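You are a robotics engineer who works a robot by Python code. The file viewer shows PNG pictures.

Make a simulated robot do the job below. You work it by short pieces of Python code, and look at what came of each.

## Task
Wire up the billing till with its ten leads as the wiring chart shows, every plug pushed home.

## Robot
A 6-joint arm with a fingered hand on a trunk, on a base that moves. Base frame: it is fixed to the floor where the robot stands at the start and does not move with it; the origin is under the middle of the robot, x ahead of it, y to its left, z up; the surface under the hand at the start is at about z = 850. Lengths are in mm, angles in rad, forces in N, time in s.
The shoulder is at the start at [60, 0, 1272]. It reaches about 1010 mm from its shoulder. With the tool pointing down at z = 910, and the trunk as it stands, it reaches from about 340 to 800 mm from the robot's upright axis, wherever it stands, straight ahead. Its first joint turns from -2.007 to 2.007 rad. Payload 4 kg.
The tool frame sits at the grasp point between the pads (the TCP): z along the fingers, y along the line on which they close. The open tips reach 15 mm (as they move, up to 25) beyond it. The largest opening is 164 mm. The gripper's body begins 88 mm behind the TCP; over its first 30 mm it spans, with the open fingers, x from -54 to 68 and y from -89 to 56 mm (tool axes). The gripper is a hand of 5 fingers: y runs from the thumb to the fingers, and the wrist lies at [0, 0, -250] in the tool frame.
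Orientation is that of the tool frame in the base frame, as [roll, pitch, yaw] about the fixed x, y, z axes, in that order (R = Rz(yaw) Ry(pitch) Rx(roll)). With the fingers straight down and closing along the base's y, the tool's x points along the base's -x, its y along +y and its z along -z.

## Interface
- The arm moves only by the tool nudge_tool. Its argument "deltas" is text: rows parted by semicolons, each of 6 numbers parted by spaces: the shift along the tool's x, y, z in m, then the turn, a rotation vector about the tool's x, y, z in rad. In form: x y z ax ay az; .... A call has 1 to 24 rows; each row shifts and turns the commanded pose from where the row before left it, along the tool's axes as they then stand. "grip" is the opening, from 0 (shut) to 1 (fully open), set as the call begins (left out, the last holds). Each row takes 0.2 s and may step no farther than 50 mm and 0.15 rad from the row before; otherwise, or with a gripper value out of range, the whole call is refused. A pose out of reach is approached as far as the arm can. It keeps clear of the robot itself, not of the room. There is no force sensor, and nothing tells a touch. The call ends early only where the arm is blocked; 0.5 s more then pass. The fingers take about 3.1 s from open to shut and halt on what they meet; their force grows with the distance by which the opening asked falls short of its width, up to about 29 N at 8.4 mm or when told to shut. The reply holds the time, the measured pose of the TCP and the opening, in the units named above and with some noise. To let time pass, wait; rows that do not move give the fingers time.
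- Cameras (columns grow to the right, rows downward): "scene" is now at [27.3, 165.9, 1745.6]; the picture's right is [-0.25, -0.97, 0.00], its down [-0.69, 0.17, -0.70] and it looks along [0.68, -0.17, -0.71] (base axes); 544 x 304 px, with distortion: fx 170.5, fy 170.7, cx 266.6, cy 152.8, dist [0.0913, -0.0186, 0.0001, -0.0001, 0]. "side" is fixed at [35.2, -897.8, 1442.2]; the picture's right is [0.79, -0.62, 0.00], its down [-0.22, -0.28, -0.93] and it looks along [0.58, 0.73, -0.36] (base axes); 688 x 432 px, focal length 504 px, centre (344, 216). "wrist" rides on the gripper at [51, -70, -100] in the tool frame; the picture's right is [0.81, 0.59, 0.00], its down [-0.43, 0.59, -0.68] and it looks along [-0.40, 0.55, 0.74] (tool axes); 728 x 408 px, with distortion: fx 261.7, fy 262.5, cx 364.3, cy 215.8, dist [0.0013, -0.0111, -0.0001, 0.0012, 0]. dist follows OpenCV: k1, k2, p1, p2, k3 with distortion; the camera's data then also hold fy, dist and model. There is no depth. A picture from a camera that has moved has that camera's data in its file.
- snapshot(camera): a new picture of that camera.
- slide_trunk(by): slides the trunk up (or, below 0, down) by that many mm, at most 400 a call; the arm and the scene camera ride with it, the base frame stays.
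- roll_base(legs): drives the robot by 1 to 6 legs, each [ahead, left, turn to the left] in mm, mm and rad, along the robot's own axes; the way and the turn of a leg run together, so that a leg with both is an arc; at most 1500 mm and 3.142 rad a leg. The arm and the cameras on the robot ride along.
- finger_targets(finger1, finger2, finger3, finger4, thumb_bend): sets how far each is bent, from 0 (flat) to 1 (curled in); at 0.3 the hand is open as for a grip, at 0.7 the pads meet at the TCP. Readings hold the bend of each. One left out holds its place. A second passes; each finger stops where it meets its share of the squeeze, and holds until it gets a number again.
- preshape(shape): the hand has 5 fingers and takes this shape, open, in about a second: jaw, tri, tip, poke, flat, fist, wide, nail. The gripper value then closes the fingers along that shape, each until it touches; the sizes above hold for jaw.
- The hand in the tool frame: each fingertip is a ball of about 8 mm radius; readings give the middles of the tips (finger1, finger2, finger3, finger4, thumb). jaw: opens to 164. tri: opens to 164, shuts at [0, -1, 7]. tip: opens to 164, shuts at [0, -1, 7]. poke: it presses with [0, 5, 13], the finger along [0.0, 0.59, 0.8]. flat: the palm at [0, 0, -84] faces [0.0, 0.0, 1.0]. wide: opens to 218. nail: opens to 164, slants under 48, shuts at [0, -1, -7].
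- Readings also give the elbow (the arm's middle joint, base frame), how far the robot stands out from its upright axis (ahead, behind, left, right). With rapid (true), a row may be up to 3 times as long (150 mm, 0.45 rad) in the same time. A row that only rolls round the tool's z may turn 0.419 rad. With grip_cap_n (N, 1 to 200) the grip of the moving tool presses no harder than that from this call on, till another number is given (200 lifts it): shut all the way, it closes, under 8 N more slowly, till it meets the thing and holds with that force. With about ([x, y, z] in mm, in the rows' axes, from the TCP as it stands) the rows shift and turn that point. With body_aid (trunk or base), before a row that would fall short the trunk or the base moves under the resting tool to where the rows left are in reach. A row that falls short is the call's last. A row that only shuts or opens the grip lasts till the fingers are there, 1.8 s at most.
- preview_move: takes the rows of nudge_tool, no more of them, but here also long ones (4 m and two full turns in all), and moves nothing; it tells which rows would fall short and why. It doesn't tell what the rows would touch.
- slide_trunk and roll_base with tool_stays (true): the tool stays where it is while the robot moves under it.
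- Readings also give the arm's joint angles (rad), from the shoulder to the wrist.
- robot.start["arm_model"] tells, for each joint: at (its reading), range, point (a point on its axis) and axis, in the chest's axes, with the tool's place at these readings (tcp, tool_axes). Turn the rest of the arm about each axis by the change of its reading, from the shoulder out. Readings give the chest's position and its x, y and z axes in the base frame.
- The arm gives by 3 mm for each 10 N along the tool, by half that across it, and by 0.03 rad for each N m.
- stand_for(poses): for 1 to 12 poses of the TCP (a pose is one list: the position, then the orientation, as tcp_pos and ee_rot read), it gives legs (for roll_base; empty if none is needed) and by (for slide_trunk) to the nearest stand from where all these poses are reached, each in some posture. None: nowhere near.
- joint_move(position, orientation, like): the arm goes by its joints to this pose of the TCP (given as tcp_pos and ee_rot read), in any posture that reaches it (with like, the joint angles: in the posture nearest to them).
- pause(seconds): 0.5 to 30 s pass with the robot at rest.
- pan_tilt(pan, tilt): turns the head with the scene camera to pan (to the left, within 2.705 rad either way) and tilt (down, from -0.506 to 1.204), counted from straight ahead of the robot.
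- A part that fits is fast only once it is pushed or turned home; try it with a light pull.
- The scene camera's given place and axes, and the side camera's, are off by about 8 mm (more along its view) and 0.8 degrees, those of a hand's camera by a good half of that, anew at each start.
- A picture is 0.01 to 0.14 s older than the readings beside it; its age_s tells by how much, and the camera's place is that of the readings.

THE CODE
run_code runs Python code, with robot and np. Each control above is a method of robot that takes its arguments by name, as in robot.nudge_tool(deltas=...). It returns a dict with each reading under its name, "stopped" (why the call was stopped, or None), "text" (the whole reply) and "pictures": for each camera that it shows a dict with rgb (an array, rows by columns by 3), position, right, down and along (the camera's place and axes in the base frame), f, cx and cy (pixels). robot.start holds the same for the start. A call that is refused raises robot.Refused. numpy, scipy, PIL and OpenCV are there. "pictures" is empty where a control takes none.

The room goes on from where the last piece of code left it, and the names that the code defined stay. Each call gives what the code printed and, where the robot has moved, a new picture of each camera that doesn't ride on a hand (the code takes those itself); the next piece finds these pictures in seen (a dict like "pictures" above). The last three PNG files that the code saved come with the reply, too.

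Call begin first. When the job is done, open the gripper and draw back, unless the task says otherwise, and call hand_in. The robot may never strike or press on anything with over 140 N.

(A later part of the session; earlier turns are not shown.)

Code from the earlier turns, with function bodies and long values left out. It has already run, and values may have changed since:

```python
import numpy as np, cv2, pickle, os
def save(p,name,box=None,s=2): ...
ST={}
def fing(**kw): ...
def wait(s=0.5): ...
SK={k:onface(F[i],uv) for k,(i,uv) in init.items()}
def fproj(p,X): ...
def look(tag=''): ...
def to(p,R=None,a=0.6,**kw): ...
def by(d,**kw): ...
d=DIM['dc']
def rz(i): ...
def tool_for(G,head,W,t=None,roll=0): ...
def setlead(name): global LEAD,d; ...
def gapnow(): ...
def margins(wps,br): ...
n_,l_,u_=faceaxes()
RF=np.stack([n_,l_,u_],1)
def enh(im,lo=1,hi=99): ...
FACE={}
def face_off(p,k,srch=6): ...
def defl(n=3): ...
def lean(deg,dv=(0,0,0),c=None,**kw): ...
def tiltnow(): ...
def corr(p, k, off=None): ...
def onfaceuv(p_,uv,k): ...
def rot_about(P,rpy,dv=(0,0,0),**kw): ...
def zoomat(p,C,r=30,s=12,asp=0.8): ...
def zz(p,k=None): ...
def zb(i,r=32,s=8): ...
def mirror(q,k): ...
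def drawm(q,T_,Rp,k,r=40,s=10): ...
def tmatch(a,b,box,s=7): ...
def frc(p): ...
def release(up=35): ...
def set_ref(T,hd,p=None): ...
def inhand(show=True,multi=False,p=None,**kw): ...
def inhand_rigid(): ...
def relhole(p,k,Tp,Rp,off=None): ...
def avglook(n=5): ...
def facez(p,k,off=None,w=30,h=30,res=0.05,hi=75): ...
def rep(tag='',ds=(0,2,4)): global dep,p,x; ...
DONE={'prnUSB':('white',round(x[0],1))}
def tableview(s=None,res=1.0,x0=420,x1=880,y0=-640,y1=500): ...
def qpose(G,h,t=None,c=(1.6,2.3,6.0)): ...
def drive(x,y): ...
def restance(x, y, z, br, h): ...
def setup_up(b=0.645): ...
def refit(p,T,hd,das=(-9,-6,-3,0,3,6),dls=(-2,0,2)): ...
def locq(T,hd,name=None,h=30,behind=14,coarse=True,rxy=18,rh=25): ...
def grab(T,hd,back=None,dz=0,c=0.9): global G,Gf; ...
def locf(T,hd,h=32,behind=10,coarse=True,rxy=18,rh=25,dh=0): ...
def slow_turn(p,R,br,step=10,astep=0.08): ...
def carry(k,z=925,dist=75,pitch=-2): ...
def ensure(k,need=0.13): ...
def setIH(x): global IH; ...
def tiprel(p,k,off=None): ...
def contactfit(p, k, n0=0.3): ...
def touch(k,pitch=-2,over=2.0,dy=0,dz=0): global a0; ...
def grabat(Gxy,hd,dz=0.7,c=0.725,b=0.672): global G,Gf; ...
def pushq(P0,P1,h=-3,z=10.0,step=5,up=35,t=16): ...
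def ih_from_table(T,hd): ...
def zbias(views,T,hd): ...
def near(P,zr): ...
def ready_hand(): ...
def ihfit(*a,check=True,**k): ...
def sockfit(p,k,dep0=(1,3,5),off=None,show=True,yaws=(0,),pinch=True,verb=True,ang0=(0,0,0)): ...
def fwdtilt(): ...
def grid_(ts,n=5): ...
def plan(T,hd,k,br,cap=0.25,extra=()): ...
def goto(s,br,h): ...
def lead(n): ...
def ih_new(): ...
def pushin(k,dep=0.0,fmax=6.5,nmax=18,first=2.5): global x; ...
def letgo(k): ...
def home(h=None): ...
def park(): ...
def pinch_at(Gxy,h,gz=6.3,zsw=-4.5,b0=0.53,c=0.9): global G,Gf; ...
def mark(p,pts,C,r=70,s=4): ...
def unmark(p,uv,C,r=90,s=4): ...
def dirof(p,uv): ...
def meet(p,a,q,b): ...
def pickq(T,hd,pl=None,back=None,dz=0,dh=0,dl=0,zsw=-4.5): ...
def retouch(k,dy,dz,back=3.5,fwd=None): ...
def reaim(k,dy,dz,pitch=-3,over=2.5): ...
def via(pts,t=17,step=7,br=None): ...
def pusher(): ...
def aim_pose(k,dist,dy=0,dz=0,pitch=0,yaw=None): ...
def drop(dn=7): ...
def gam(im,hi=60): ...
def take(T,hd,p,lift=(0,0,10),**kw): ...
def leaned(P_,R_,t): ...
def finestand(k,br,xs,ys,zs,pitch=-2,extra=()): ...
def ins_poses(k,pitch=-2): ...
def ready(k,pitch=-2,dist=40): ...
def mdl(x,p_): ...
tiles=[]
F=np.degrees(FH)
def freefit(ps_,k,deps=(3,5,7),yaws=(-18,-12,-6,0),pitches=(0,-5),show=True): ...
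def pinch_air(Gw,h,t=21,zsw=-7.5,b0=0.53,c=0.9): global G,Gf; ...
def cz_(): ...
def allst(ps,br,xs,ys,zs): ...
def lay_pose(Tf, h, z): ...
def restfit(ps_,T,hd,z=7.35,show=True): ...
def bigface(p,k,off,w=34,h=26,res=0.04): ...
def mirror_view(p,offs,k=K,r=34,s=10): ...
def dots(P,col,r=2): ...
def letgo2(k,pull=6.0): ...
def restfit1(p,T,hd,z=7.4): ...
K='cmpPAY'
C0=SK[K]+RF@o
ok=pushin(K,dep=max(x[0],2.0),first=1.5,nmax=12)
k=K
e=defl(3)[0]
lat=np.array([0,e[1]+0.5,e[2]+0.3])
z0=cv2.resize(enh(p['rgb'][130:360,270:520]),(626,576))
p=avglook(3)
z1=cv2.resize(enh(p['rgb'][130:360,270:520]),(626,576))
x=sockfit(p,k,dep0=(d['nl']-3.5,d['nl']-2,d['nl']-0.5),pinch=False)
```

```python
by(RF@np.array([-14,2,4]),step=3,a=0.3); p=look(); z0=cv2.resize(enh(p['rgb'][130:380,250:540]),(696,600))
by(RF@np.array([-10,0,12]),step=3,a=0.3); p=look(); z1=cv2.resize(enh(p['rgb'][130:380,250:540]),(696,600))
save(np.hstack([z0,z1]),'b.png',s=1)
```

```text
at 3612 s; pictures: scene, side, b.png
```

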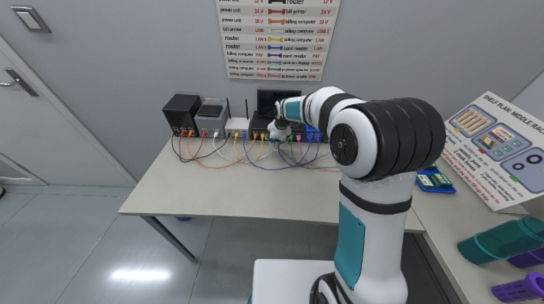

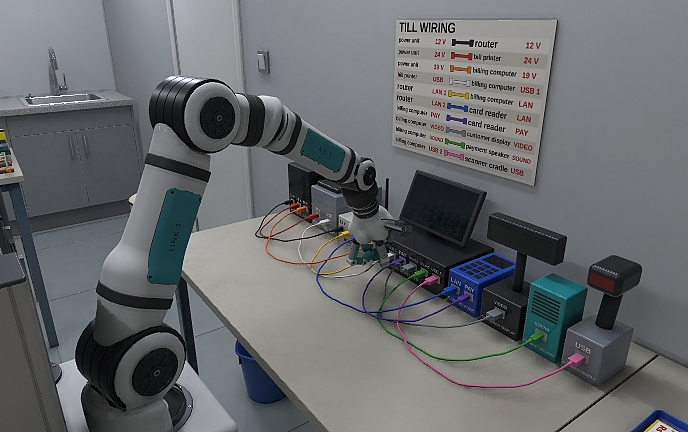

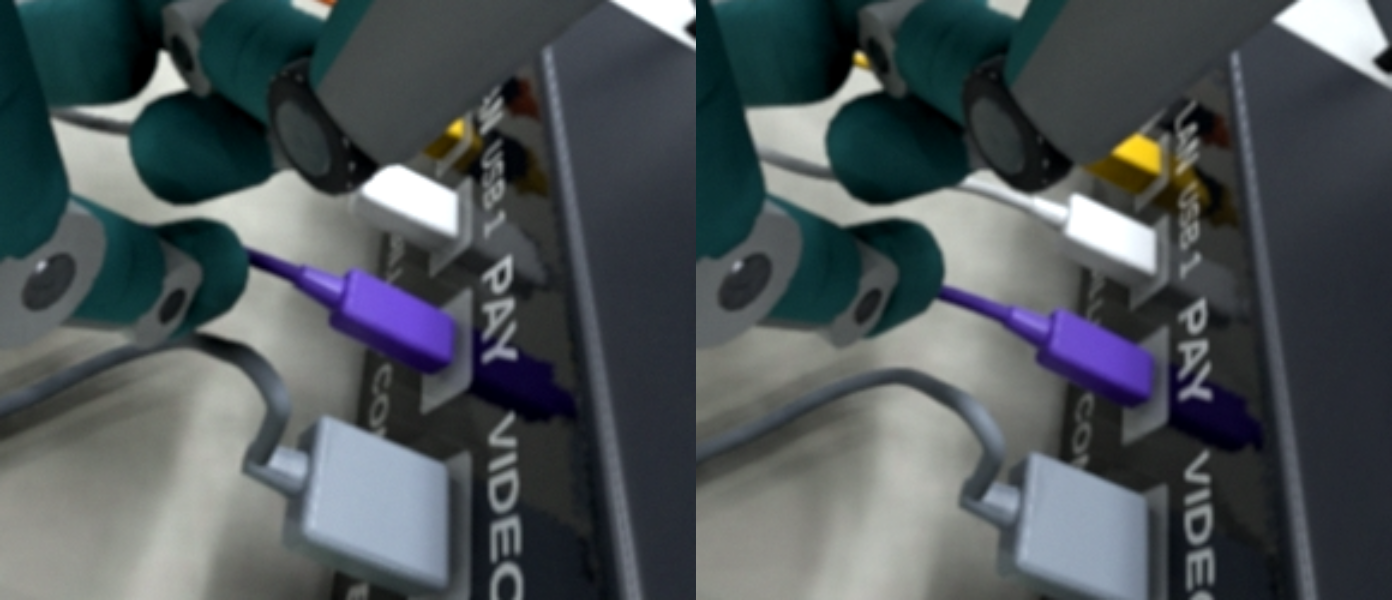

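```python
by(RF@np.array([-15,0,25]),step=8,a=0.5)
WIRE={'pwr12':'black','rtr12':'black','pwr24':'red','prn24':'red','pwr19':'orange','cmp19':'orange','prnUSB':'white','cmpU1':'white','rtrL1':'yellow','cmpLAN':'yellow','rtrL2':'blue','crdLAN':'blue','cmpPAY':'purple','crdPAY':'purple','cmpVID':'grey','dspVID':'grey','cmpSND':'green','spkSND':'green','cmpU2':'pink','scnUSB':'pink'}
order=sorted(SK,key=lambda k:SK[k][1]); print([(k,round(SK[k][1])) for k in order]); print([k for k in order if k not in FACE])
def vpose(k,a=-60,z=36): return tool_for(SK[k]+RF@[a,0,z],F,7,t=21)
print([(k,margins([vpose(k),vpose(k,-80,52)],1)) for k in order])
```

```text
[('scnUSB', -583), ('spkSND', -502), ('dspVID', -407), ('crdPAY', -326), ('crdLAN', -288), ('cmpU2', -229), ('cmpSND', -191), ('cmpVID', -153), ('cmpPAY', -115), ('cmpU1', -77), ('cmpLAN', -39), ('cmp19', -1), ('rtrL2', 58), ('rtrL1', 98), ('rtr12', 138), ('prnUSB', 206), ('prn24', 266), ('pwr19', 339), ('pwr24', 379), ('pwr12', 419)]
[]
[('scnUSB', [-0.18, -0.2]), ('spkSND', [-0.05, -0.06]), ('dspVID', [0.15, 0.14]), ('crdPAY', [0.35, 0.35]), ('crdLAN', [0.45, 0.45]), ('cmpU2', [0.58, 0.51]), ('cmpSND', [0.59, 0.52]), ('cmpVID', [0.61, 0.54]), ('cmpPAY', [0.63, 0.57]), ('cmpU1', [0.63, 0.6]), ('cmpLAN', [0.6, 0.59]), ('cmp19', [0.57, 0.55]), ('rtrL2', [0.49, 0.49]), ('rtrL1', [0.42, 0.44]), ('rtr12', [0.34, 0.38]), ('prnUSB', [0.15, 0.21]), ('prn24', [-9.0, -0.11]), ('pwr19', [-9.0, -9.0]), ('pwr24', [-9.0, -9.0]), ('pwr12', [-9.0, -9.0])]
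at 3613 s; pictures: scene, side
```

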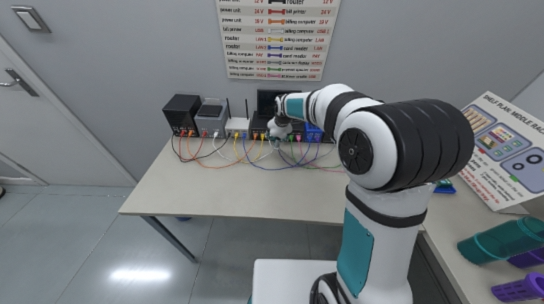

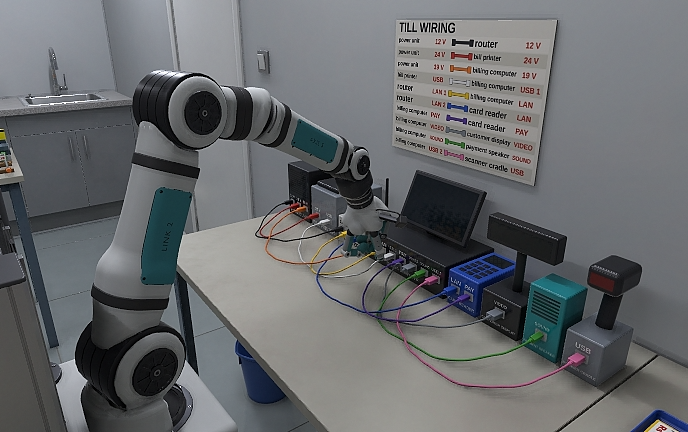

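```python
import io,contextlib
SUR={}; ZS={}
def inspect_k(k,p):
    lead(WIRE[k]); nl=d['nl']; o,fs=face_off(p,k)
    with contextlib.redirect_stdout(io.StringIO()):
        x,T_,Rp,q=freefit([p],k,deps=(nl-4,nl-2,nl-0.3),yaws=(-8,0,8),pitches=(0,),show=False)
    SUR[k]=(WIRE[k],round(float(nl-x[0]),1),np.degrees(x[4:]).round(0).tolist(),x[1:3].round(1).tolist(),fs); print(k,SUR[k])
    z=np.ascontiguousarray(zoomat(p,SK[k]+RF@o-8*n_,40,5)); cv2.putText(z,k,(5,20),0,0.7,(255,0,0),2); ZS[k]=z
def survey(ks,a=-60,z=36):
    for k in ks:
        to(*vpose(k,a,z),step=10,a=0.7); inspect_k(k,avglook(3))
def sheet(ks,n=4,name='a.png'):
    ims=[ZS[k] for k in ks]; ims+=[np.zeros_like(ims[0])]*(-len(ims)%n); save(np.vstack([np.hstack(ims[i:i+n]) for i in range(0,len(ims),n)]),name,s=1)
ks=['cmpPAY','cmpVID','cmpSND','cmpU2','crdLAN','crdPAY','dspVID']
survey(ks); sheet(ks)
```

```text
cmpPAY ('purple', 0.6, [-0.0, -1.0], [0.4, 0.5], 0.78)
cmpVID ('grey', 0.9, [-1.0, 1.0], [0.3, -0.7], 0.72)
cmpSND ('green', 0.6, [-0.0, 1.0], [-0.2, -0.1], 0.71)
cmpU2 ('pink', 0.9, [-1.0, -0.0], [-0.6, 0.8], 0.73)
crdLAN ('blue', 0.8, [-2.0, -5.0], [-0.0, -0.3], 0.83)
crdPAY ('purple', 0.2, [-1.0, -1.0], [0.1, 0.3], 0.81)
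dspVID ('grey', 0.6, [1.0, -2.0], [-0.0, -0.2], 0.77)
at 3624 s; pictures: scene, side, a.png
```

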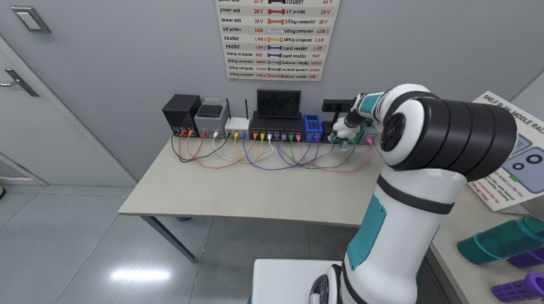

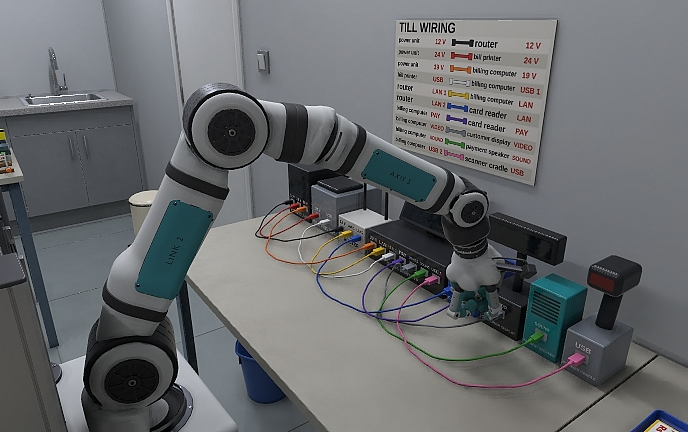

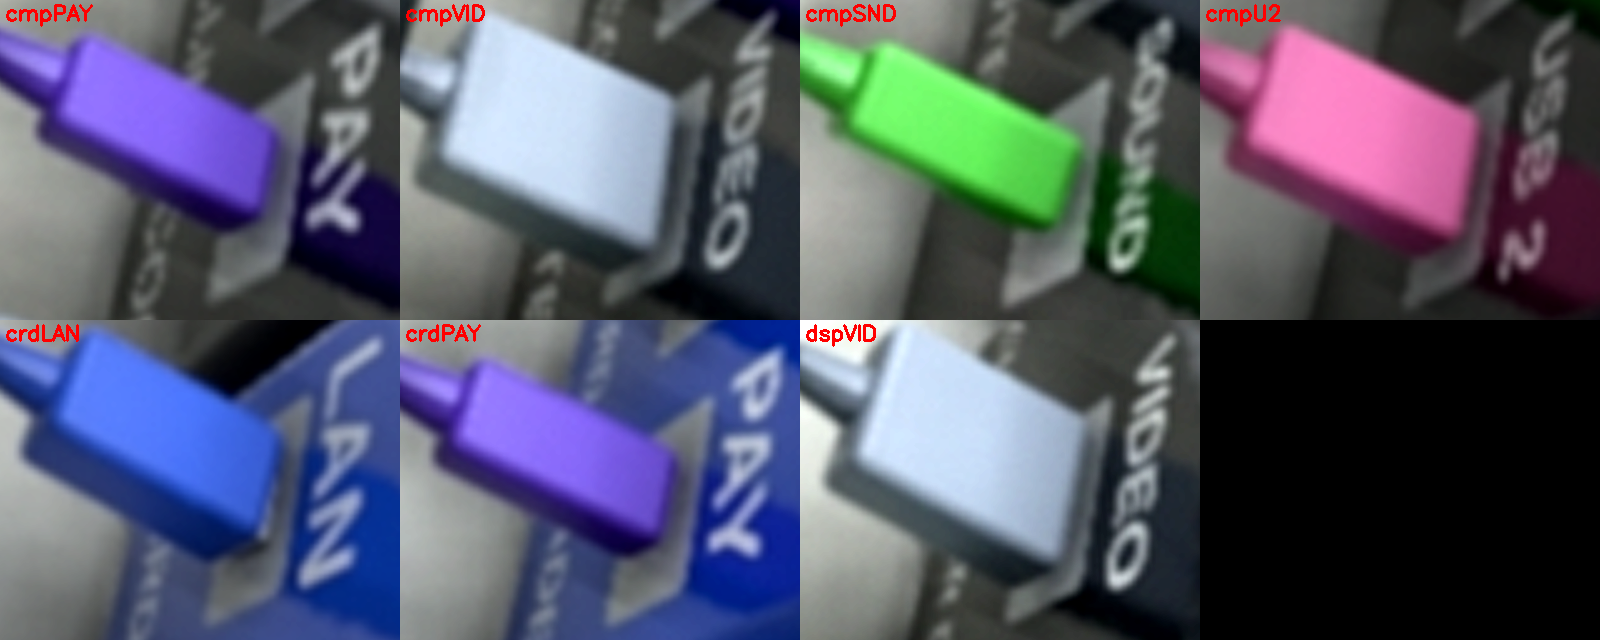

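```python
to(*vpose('dspVID',-80,55),step=10,a=0.7); to(*vpose('cmpU1',-80,55),step=18,a=0.7)
ks=['cmpU1','cmpLAN','cmp19','rtrL2','rtrL1','rtr12','prnUSB']
survey(ks); sheet(ks); print(rz(0),rz(2),ST['bend'])
```

```text
cmpU1 ('white', 1.0, [-1.0, 1.0], [-0.3, 0.9], 0.75)
cmpLAN ('yellow', -0.3, [-3.0, 0.0], [0.7, -0.1], 0.82)
cmp19 ('orange', -0.2, [-1.0, -1.0], [0.3, 0.2], 0.81)
rtrL2 ('blue', 0.0, [-2.0, 1.0], [0.5, -0.4], 0.82)
rtrL1 ('yellow', 0.0, [-3.0, -3.0], [-0.1, -0.2], 0.82)
rtr12 ('black', -0.9, [-5.0, -4.0], [0.2, -0.0], 0.85)
prnUSB ('white', 1.1, [2.0, 1.0], [-0.3, 0.4], 0.86)
(16.4, 0.3, 6.2) (17.7, -0.6, 7.4) [0.66, 0.76, 0.65, 0.85, 1.0]
at 3639 s; pictures: scene, side, a.png
```

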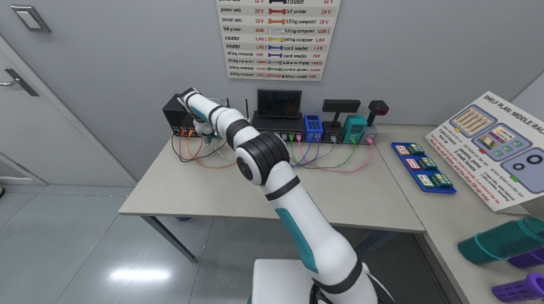

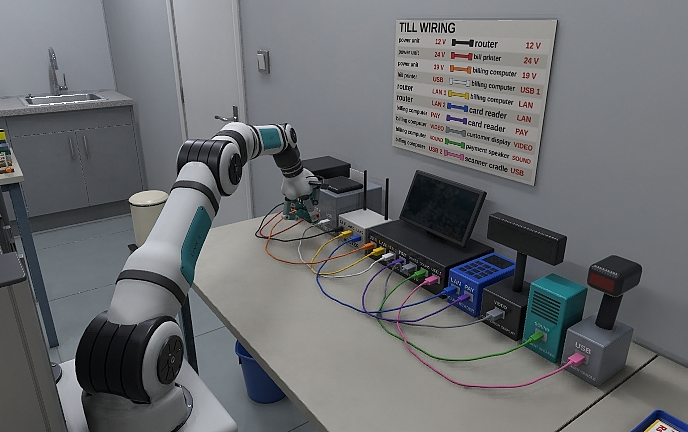

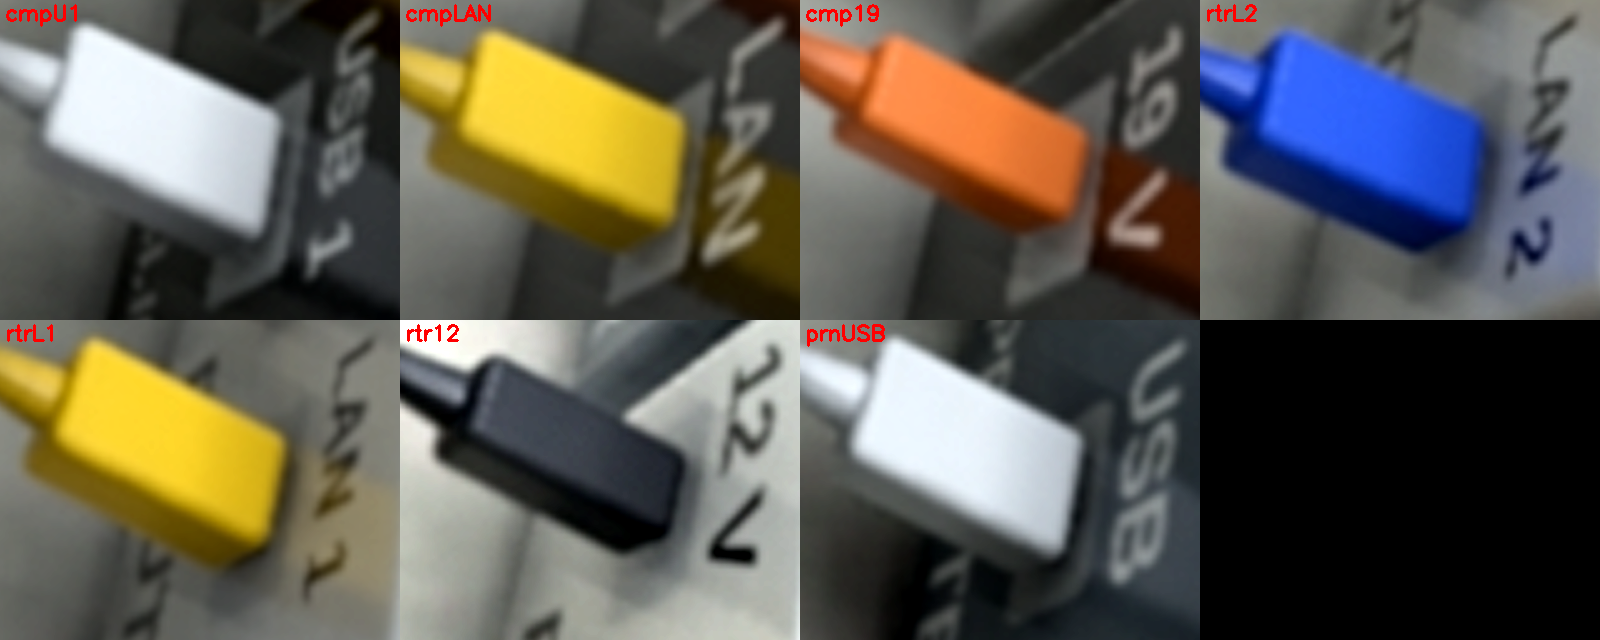

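```python
def gpose(k,a=-58,z=52,t=8): return tool_for(SK[k]+RF@[a,0,z],F,7,t=t)
print([margins([gpose(k)],1) for k in ('prnUSB','cmpU1','cmpU2')])
P_,R_=gpose('cmpU1'); print('camera',((P_+R_@np.array([51,-70,-100])-SK['cmpU1'])@RF).round(0))
for nm,v in (('thumb knuckle?',[0,-58,-40]),('f4',[-54,-20,-40]),('palm',[-33,-45,-90]),('palm2',[-33,-45,-135])): print(nm,((P_+R_@np.array(v,float)-SK['cmpU1'])@RF).round(0))
```

```text
[[-9.0], [0.29], [0.35]]
camera [-42. -82. 150.]
thumb knuckle? [-13. -34.  94.]
f4 [-12.  32.  94.]
palm [-11.   0. 144.]
palm2 [-18.   0. 189.]
at 3639 s; pictures: none, as the robot has not moved
```

```python
to(*vpose('prnUSB',-85,60),step=10,a=0.7); to(*vpose('cmpU1',-85,65),step=18,a=0.7)
GZ={}
def graze(k,**kw):
    to(*gpose(k,**kw),step=10,a=0.7); p=avglook(5); lead(WIRE[k]); o,fs=face_off(p,k)
    z=np.ascontiguousarray(zoomat(p,SK[k]+RF@o-3*n_,24,11,asp=1.0)); cv2.putText(z,k,(5,20),0,0.7,(255,0,0),2); GZ[k]=z; print(k,((p['position']-SK[k])@RF).round(0),o,fs); return p
for k in ('cmpU1','cmpVID','cmpU2'): graze(k)
save(np.hstack([GZ[k] for k in ('cmpU1','cmpVID','cmpU2')]),'a.png',s=1)
```

```text
cmpU1 [-40. -73. 150.] [ 0.    1.25 -1.5 ] 0.49
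cmpVID [-41. -77. 150.] [ 0.    2.75 -3.75] 0.48
cmpU2 [-38. -74. 150.] [ 0.    1.25 -1.25] 0.52
at 3649 s; pictures: scene, side, a.png
```

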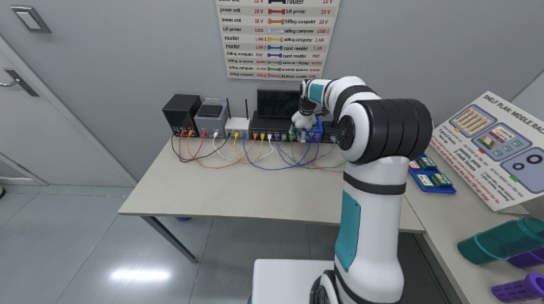

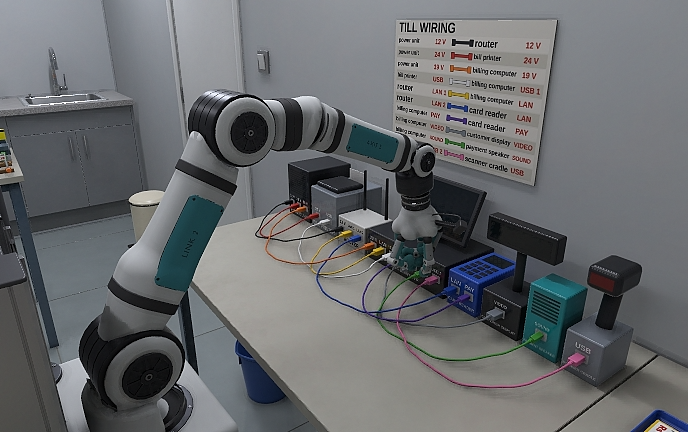

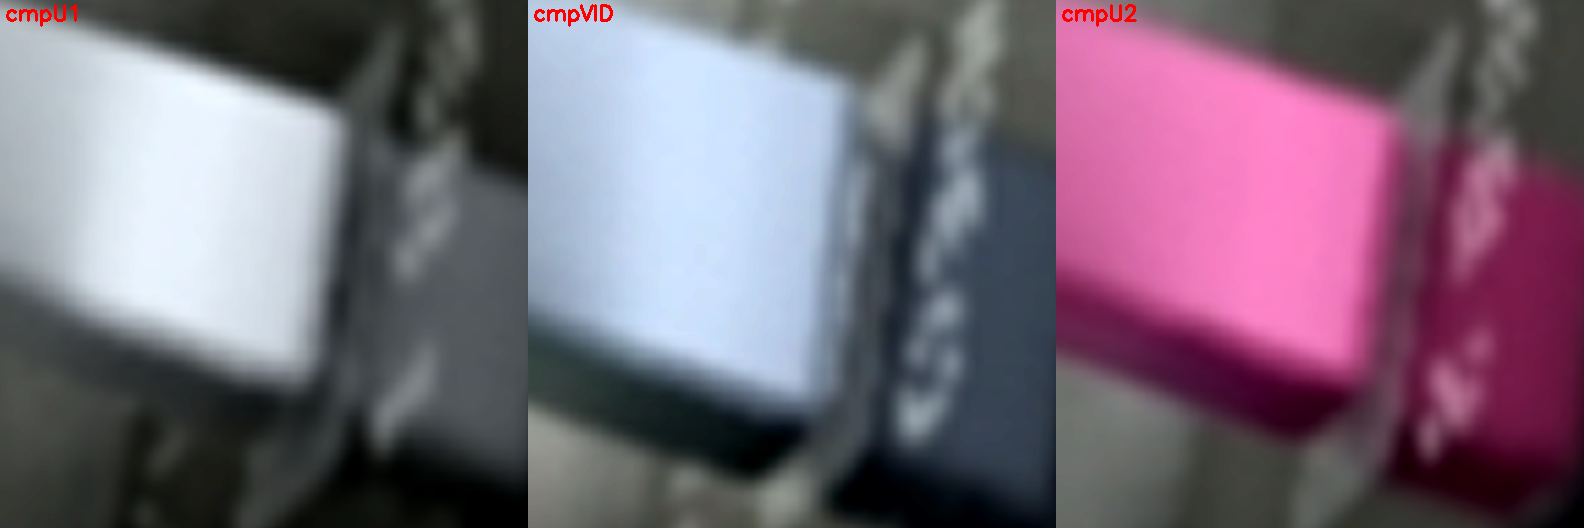

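```python
to(*vpose('crdLAN',-90,70),step=10,a=0.7)
print(rz(0),rz(2))
fing(finger1=0.9,finger3=0.9); print('shut',rz(0),rz(2),round(gapnow(),1),ST['bend']); wait(1.0); print('shut',rz(0),rz(2),round(gapnow(),1))
fing(finger1=0.66,finger3=0.66); print('open',rz(0),rz(2),round(gapnow(),1)); wait(1.5); print('open',rz(0),rz(2),round(gapnow(),1),rz(3),rz(1),rz(4))
```

```text
(16.4, 0.3, 6.2) (17.7, -0.6, 7.4)
shut (2.4, -3.1, -0.9) (5.1, 4.3, -0.4) 9.4 [0.74, 0.76, 0.73, 0.86, 1.0]
shut (2.4, -3.1, -0.9) (5.1, 4.3, -0.4) 9.4
open (17.1, 0.3, 6.6) (15.6, -0.2, 7.9) 31.0
open (16.3, -0.2, 7.4) (15.6, -0.2, 7.9) 30.3 (-14.4, 0.5, -19.7) (26.2, 0.4, -31.7) (-28.3, 0.0, -40.1)
at 3656 s; pictures: scene, side
```

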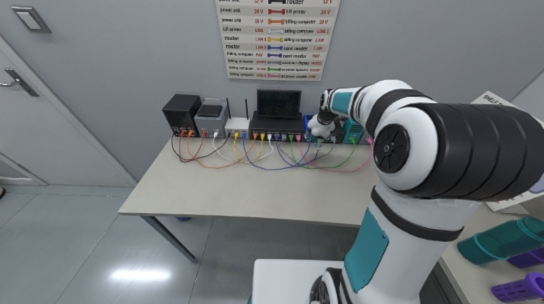

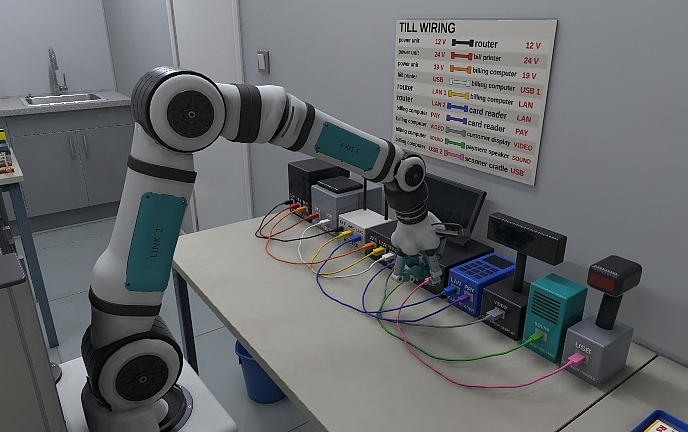

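```python
CP=np.array([1.9,2.6,6.0]); k='crdLAN'; lead('blue')
def quietfit(p,k,deps=None,yaws=(-6,0,6)):
    nl=d['nl']
    with contextlib.redirect_stdout(io.StringIO()):
        x,T_,Rp,q=freefit([p],k,deps=deps or (nl-2,nl-0.3),yaws=yaws,pitches=(0,),show=True)
    tt=q['tcp']+q['tips']@q['R'].T
    print('gap %.1f yz %s rpy %s tips %s defl %s'%(nl-x[0],x[1:3].round(1),np.degrees(x[3:]).round(1),((tt[[0,2]]-T_)@Rp).round(1).tolist(),defl(2)[0])); return x,T_,Rp,q
to(*qpose(SK[k]+RF@[-46,3,30],F-3,18,CP),step=8,a=0.7); to(*qpose(SK[k]+RF@[-42,3,17],F-3,18,CP),step=5,a=0.5)
p=avglook(3); x,T_,Rp,q=quietfit(p,k); print((q['tcp']-p['tcp']).round(1))
Gg=T_-(d['L']+9.5)*Rp[:,0]+0.5*Rp[:,2]-(q['tcp']-p['tcp']); print(((Gg-SK[k])@RF).round(1))
to(*qpose(Gg,F-3,18,CP),step=3,a=0)
p=avglook(3); x,T_,Rp,q=quietfit(p,k)
save(np.hstack([cv2.resize(tiles[-1],(720,504)),cv2.resize(enh(p['rgb'][110:360,250:560]),(625,504))]),'b.png',s=1)
```

```text
gap 1.1 yz [-0.2 -0.3] rpy [-3.7 -2.  -4.8] tips [[-39.7, -20.7, 16.7], [-40.6, 9.6, 18.1]] defl [-0.1 -0.8  0.5]
[ 1.4 -1.4 -0.2]
[-39.1   5.3  -1.3]
gap 0.6 yz [ 0.1 -0.5] rpy [-3.3 -2.3 -5.4] tips [[-38.3, -16.0, -2.1], [-39.5, 14.3, -0.8]] defl [ 0.  -1.3 -1.2]
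at 3660 s; pictures: scene, side, b.png
```

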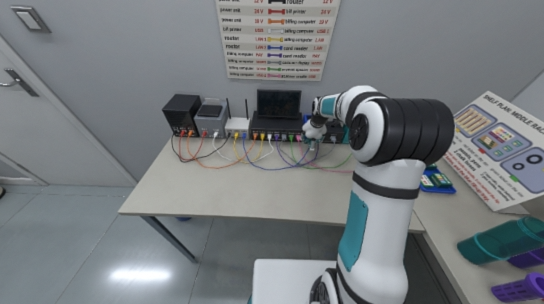

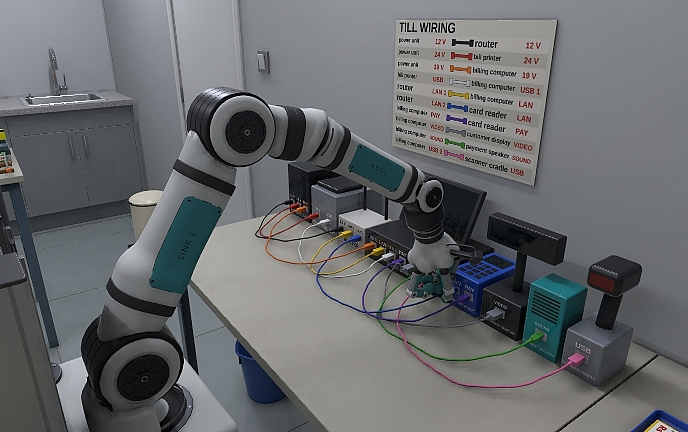

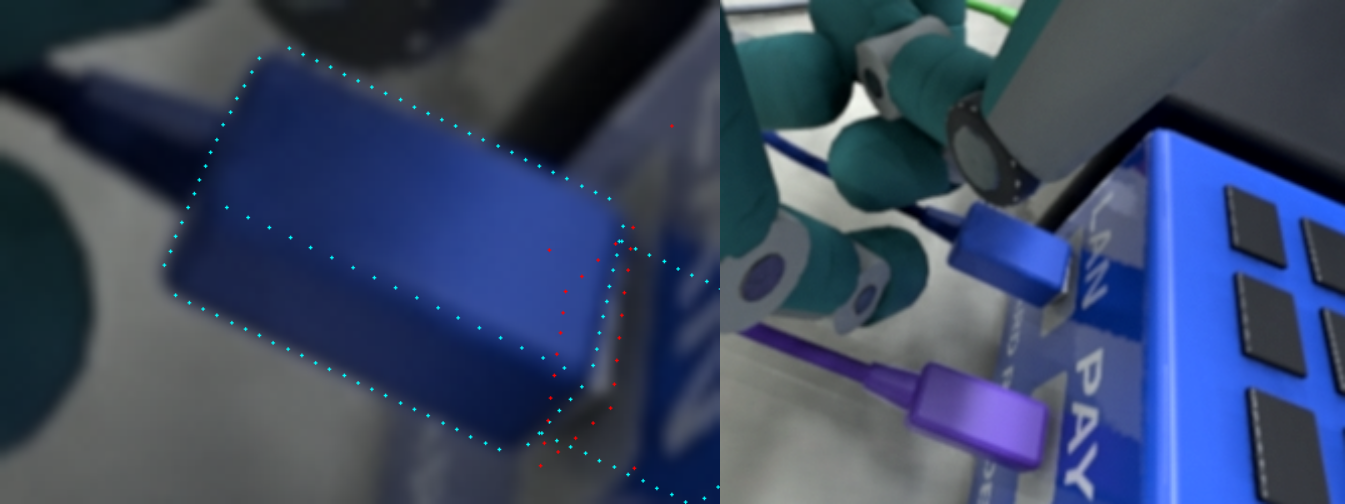

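```python
by(RF@np.array([1.0,0.5,1.2]),step=1.5,a=0)
fing(finger1=0.72,finger3=0.72); print(rz(0),rz(2),round(gapnow(),1))
p=avglook(2); x,T_,Rp,q=quietfit(p,k)
save(np.hstack([cv2.resize(tiles[-1],(720,504)),cv2.resize(enh(p['rgb'][110:360,250:560]),(625,504))]),'b.png',s=1)
```

```text
(9.7, -1.9, 7.0) (7.6, 1.5, 6.4) 17.5
gap 0.4 yz [ 0.4 -0.4] rpy [-3.3 -4.6 -7.4] tips [[-34.4, -11.9, 2.5], [-35.7, 5.5, 4.3]] defl [-0.9 -0.8 -0.8]
at 3662 s; pictures: scene, side, b.png
```

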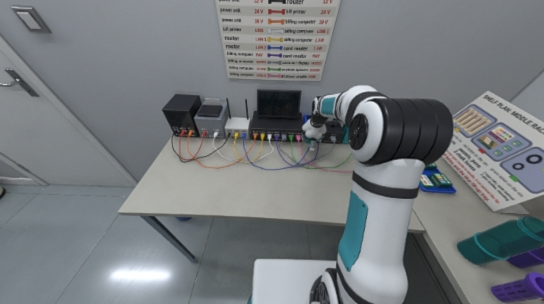

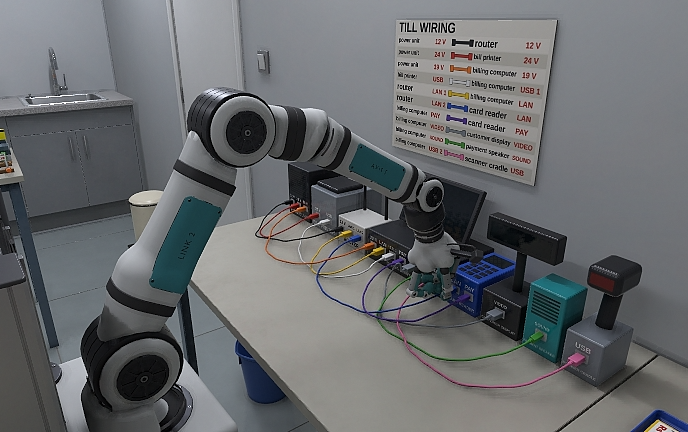

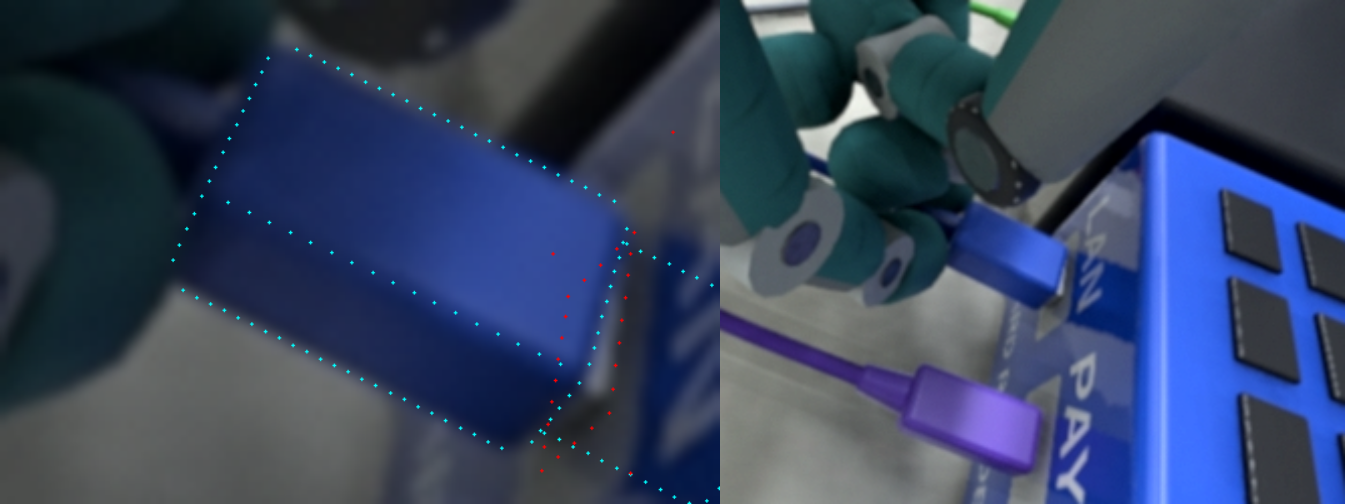

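```python
by(RF@np.array([1.0,-2.5,0]),step=1.2,a=0); p=look(); quietfit(p,k)
for i in range(6):
    by(RF@np.array([1.5,-0.8 if i<2 else 0,0]),step=1.0,a=0,tol=16); p=look(); x,T_,Rp,q=quietfit(p,k); f=-defl(2)[0][0]
    if f>4.8 or gapnow()>21: break
print(round(gapnow(),1))
p=avglook(2); x,T_,Rp,q=quietfit(p,k)
save(np.hstack([cv2.resize(tiles[-1],(720,504)),cv2.resize(enh(p['rgb'][110:360,250:560]),(625,504))]),'b.png',s=1)
```

```text
gap 0.5 yz [ 0.1 -0.5] rpy [-3.7 -2.8 -4.7] tips [[-36.2, -10.1, 1.5], [-35.9, 5.9, 3.0]] defl [-1.4 -0.7 -0.6]
gap 0.4 yz [ 0.3 -0.4] rpy [-2.9 -3.1 -3.2] tips [[-35.8, -9.9, 1.6], [-35.2, 6.1, 2.8]] defl [-1.8 -0.9 -0.7]
gap 0.6 yz [ 0.1 -0.3] rpy [-4.1 -3.5 -2.9] tips [[-36.4, -11.1, 0.5], [-35.0, 6.5, 3.2]] defl [-3.2 -0.4 -1. ]
gap 0.2 yz [ 0.4 -0.2] rpy [-2.9 -6.3 -3.7] tips [[-35.8, -11.7, 2.7], [-35.2, 4.9, 4.0]] defl [-2.3  0.4 -0.6]
gap -0.6 yz [ 0.6 -0.5] rpy [-4.2 -4.7 -2.3] tips [[-35.7, -11.5, 2.4], [-34.6, 5.0, 4.0]] defl [-2.7 -0.4  0.4]
gap -0.5 yz [ 0.6 -0.3] rpy [-4.7 -4.8 -2.4] tips [[-34.7, -11.7, 0.4], [-34.2, 4.9, 4.3]] defl [-3.8 -0.4  0.7]
gap -0.4 yz [ 0.4 -0.4] rpy [-3.7 -4.8 -2.1] tips [[-33.7, -10.9, 2.4], [-33.8, 6.1, 2.4]] defl [-3.6 -1.4 -0.1]
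17.0
gap -0.3 yz [ 0.4 -0.4] rpy [-4.1 -4.8 -2.1] tips [[-33.7, -10.9, 2.3], [-33.8, 6.1, 2.4]] defl [-3.6 -1.4 -0.1]
at 3667 s; pictures: scene, side, b.png
```

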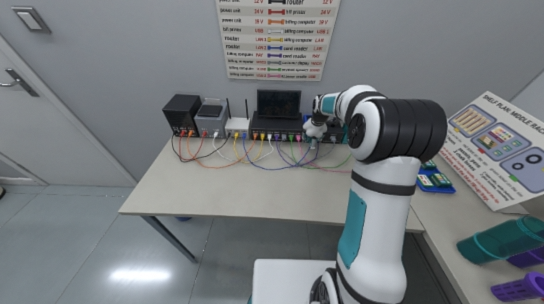

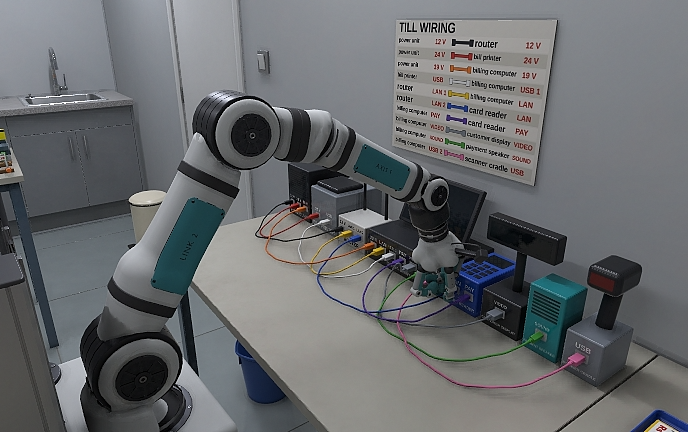

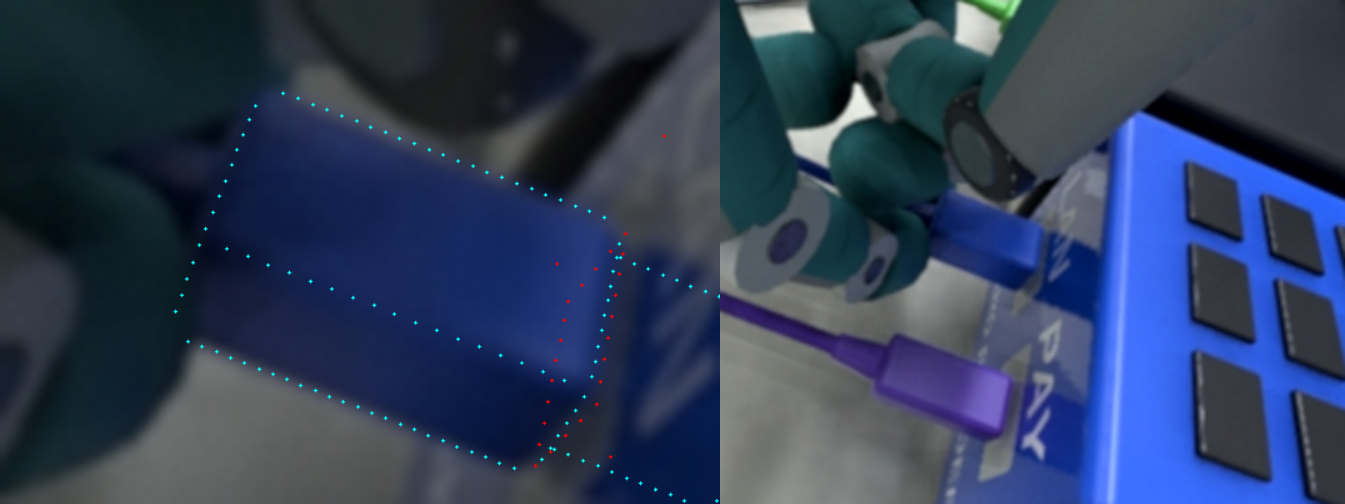

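```python
for i in range(2):
    by(RF@np.array([1.5,0,0]),step=1.0,a=0,tol=16); p=look(); x,T_,Rp,q=quietfit(p,k)
print(round(gapnow(),1))
by(-8.0*n_,step=2,a=0,tol=16); print(defl(2)[0]); by(-2.0*n_,step=2,a=0); fing(finger1=0.665,finger3=0.655); print(round(gapnow(),1),rz(0),rz(2))
by(RF@np.array([-6,0,20]),step=4,a=0.5); p=avglook(3); quietfit(p,k)
to(*vpose(k,-60,42),step=8,a=0.7); inspect_k(k,avglook(3)); graze(k)
save(np.hstack([cv2.resize(ZS[k],(660,528)),GZ[k]]),'a.png',s=1)
```

```text
gap 0.0 yz [-0.  -0.7] rpy [-4.7 -0.8 -1.8] tips [[-33.1, -10.8, -1.9], [-31.1, 7.2, 0.7]] defl [-6.2 -0.7 -0.4]
gap -0.1 yz [ 0.3 -0.4] rpy [-4.8 -1.2 -2.3] tips [[-33.0, -9.2, -2.0], [-31.2, 6.3, 1.3]] defl [-5.5 -0.8 -0.5]
15.9
[-1.5 -0.3 -1. ]
35.8 (17.2, -1.1, 5.9) (19.1, 2.9, 5.8)
gap -0.1 yz [ 0.1 -0.1] rpy [-3.8 -2.7 -2.2] tips [[-42.0, -19.1, 21.5], [-42.0, 14.8, 23.5]] defl [-0.6 -0.2  0.3]
crdLAN ('blue', -0.5, [-1.0, -2.0], [0.5, -0.7], 0.83)
crdLAN [-41. -76. 150.] [ 0.    3.75 -5.5 ] 0.68
at 3674 s; pictures: scene, side, a.png
```

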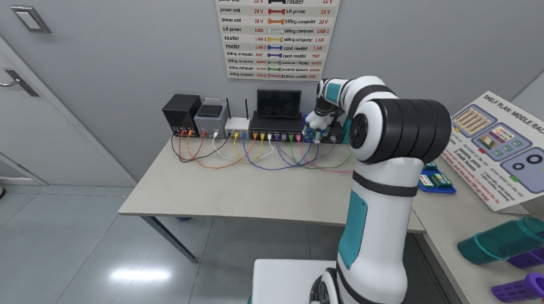

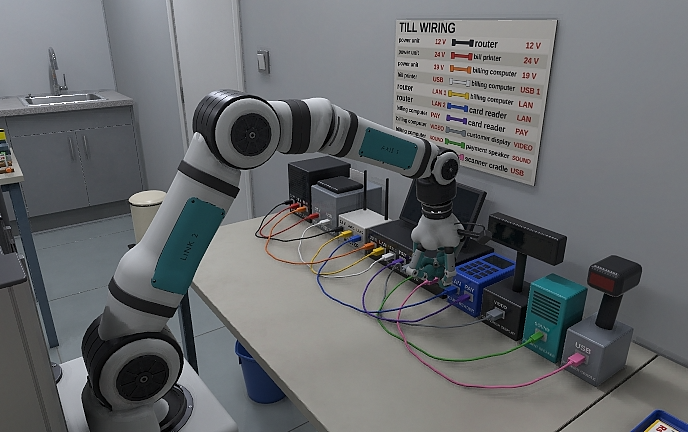

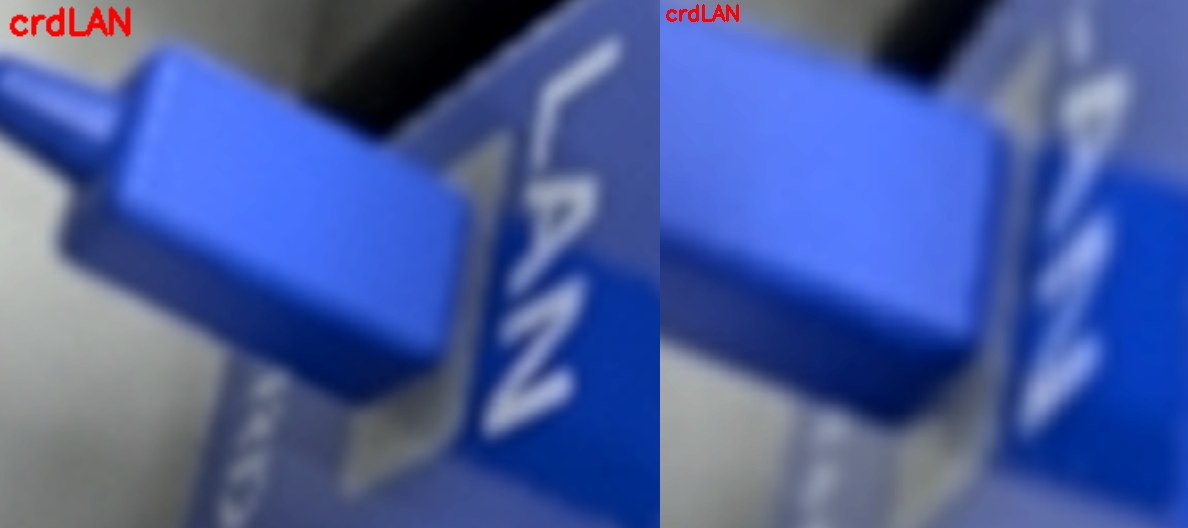

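```python
k='cmpVID'; lead('grey')
to(*vpose('crdLAN',-80,60),step=10,a=0.7)
to(*qpose(SK[k]+RF@[-75,0,40],F,18,CP),step=10,a=0.7); pA=avglook(3)
to(*qpose(SK[k]+RF@[-85,45,40],F+25,18,CP),step=10,a=0.7); pB=avglook(3)
Cg=SK[k]+RF@[-35,12,0]
save(np.hstack([zoomat(pA,Cg,80,5),zoomat(pB,Cg,80,5)]),'a.png',s=1)
print([(fproj(p_,np.array([Cg]))[0]).round(1) for p_ in (pA,pB)], [((p_['position']-SK[k])@RF).round(0) for p_ in (pA,pB)])
```

```text
[array([395.7, 257.6]), array([352. , 364.4])] [array([-79., -77., 153.]), array([-58., -23., 151.])]
at 3680 s; pictures: scene, side, a.png
```

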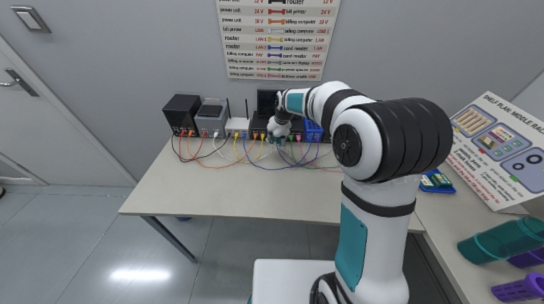

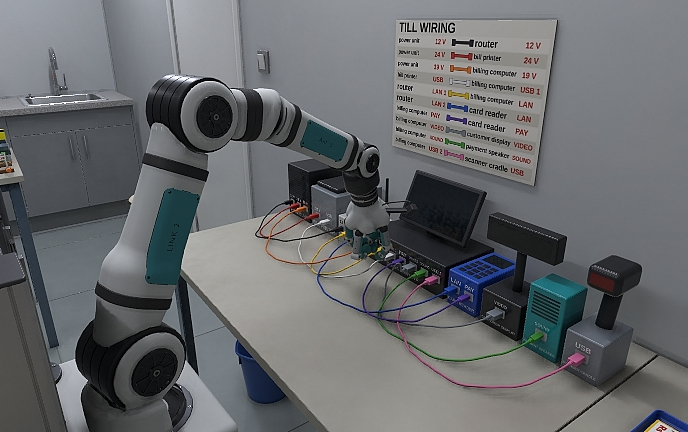

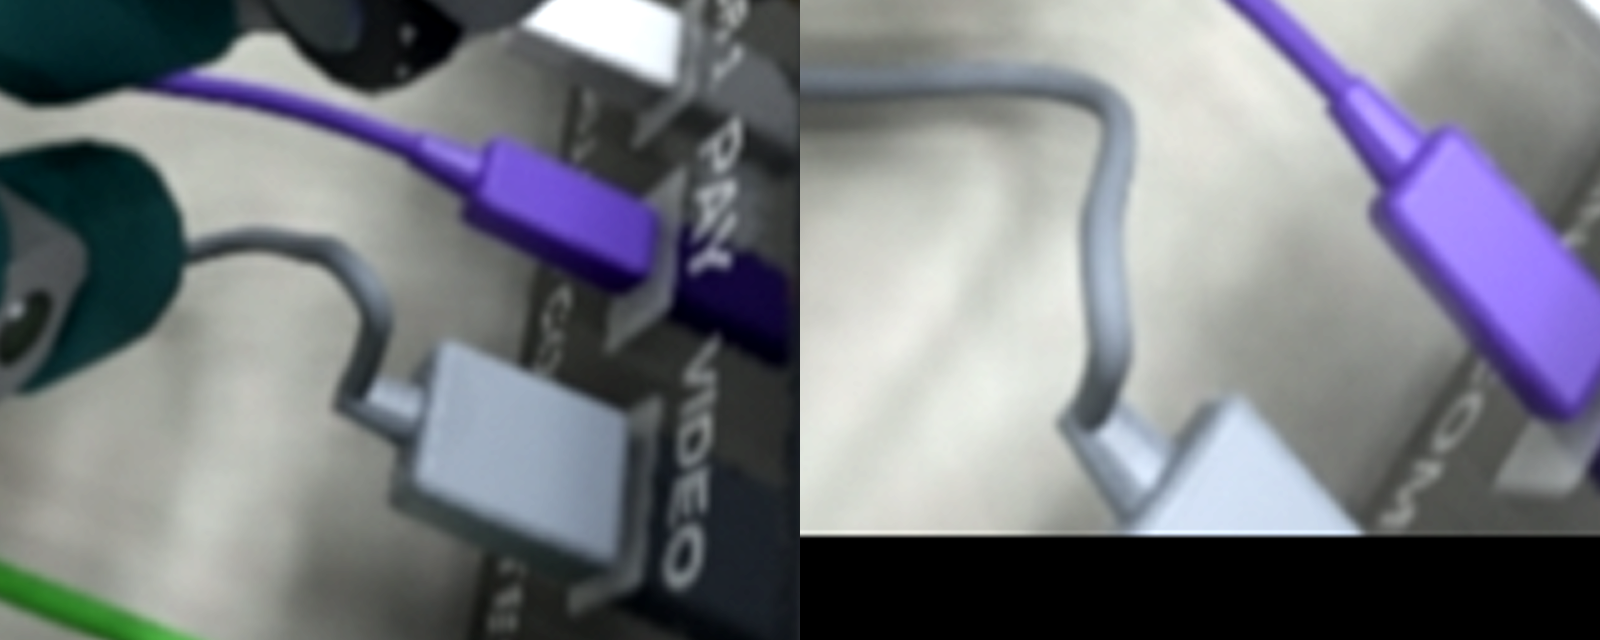

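```python
from scipy.optimize import least_squares
from scipy.interpolate import interp1d
A=np.array([(350,400),(368,360),(378,320),(365,285),(335,255),(290,240),(240,240),(195,252)],float); A=(A-[400,320])/5+[395.7,257.6]
B=np.array([(1090,420),(1108,370),(1108,300),(1100,240),(1108,190),(1120,140),(1105,100),(1050,80),(950,78),(810,82)],float); B=(B-[1200,320])/5+[352,364.4]
fB=interp1d(np.arange(len(B)),B,axis=0); Bs=fB(np.linspace(0,len(B)-1,90))
for a in A:
    out=[]
    for b in Bs:
        r=least_squares(lambda X:np.r_[fproj(pA,X[None])[0]-a,fproj(pB,X[None])[0]-b],Cg,max_nfev=12); out.append((r.cost,((r.x-SK[k])@RF).round(0)))
    c=np.array([o_[0] for o_ in out]); idx=[i for i in range(len(c)) if (i==0 or c[i]<=c[i-1]) and (i==len(c)-1 or c[i]<=c[i+1]) and c[i]<6]
    print([(out[i][1].tolist(),round(c[i],1)) for i in idx])
```

```text
[([-37.0, 2.0, -7.0], np.float64(0.0))]
[([-39.0, 2.0, 6.0], np.float64(0.0))]
[([-42.0, 1.0, 16.0], np.float64(0.0))]
[([-46.0, 3.0, 19.0], np.float64(0.0))]
[([-49.0, 7.0, 16.0], np.float64(0.0))]
[([-52.0, 17.0, -2.0], np.float64(0.0))]
[([-57.0, 23.0, -17.0], np.float64(0.0))]
[([-62.0, 22.0, -25.0], np.float64(0.0))]
at 3680 s; pictures: none, as the robot has not moved
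```

```python
fing(finger1=0.672,finger3=0.668); print(round(gapnow(),1),rz(0),rz(2))
to(*qpose(SK[k]+RF@[-70,0,48],F,18,CP),step=8,a=0.7); to(*qpose(SK[k]+RF@[-36,1,44],F,18,CP),step=6,a=0.5); to(*qpose(SK[k]+RF@[-35,1,18],F,18,CP),step=4,a=0.5)
p=avglook(3); x,T_,Rp,q=quietfit(p,k); print((q['tcp']-p['tcp']).round(1)); z0=cv2.resize(enh(p['rgb'][110:360,250:560]),(625,504))
Gg=SK[k]+RF@[-(d['L']+9.5),0,1.2]-(q['tcp']-p['tcp']); print(((Gg-SK[k])@RF).round(1))
to(*qpose(Gg,F,18,CP),step=3,a=0)
p=avglook(3); x,T_,Rp,q=quietfit(p,k)
save(np.hstack([z0,cv2.resize(enh(p['rgb'][110:360,250:560]),(625,504))]),'b.png',s=1); save(tiles[-1],'a.png',s=1)
```

```text
28.4 (14.2, 1.2, 6.2) (16.0, -0.1, 5.7)
gap 0.0 yz [0.1 0. ] rpy [-3.  -5.9 -1.4] tips [[-34.2, -15.1, 20.6], [-34.4, 13.1, 22.9]] defl [-0.  -0.2 -0.1]
[ 0.6 -0.4 -0. ]
[-37.3   0.3   1.2]
gap 1.1 yz [ 0.7 -0.8] rpy [-5.5 -4.   1.8] tips [[-36.8, -12.2, 2.1], [-35.6, 15.9, 5.4]] defl [ 1.  -0.2 -1.5]
at 3688 s; pictures: scene, side, b.png, a.png
```

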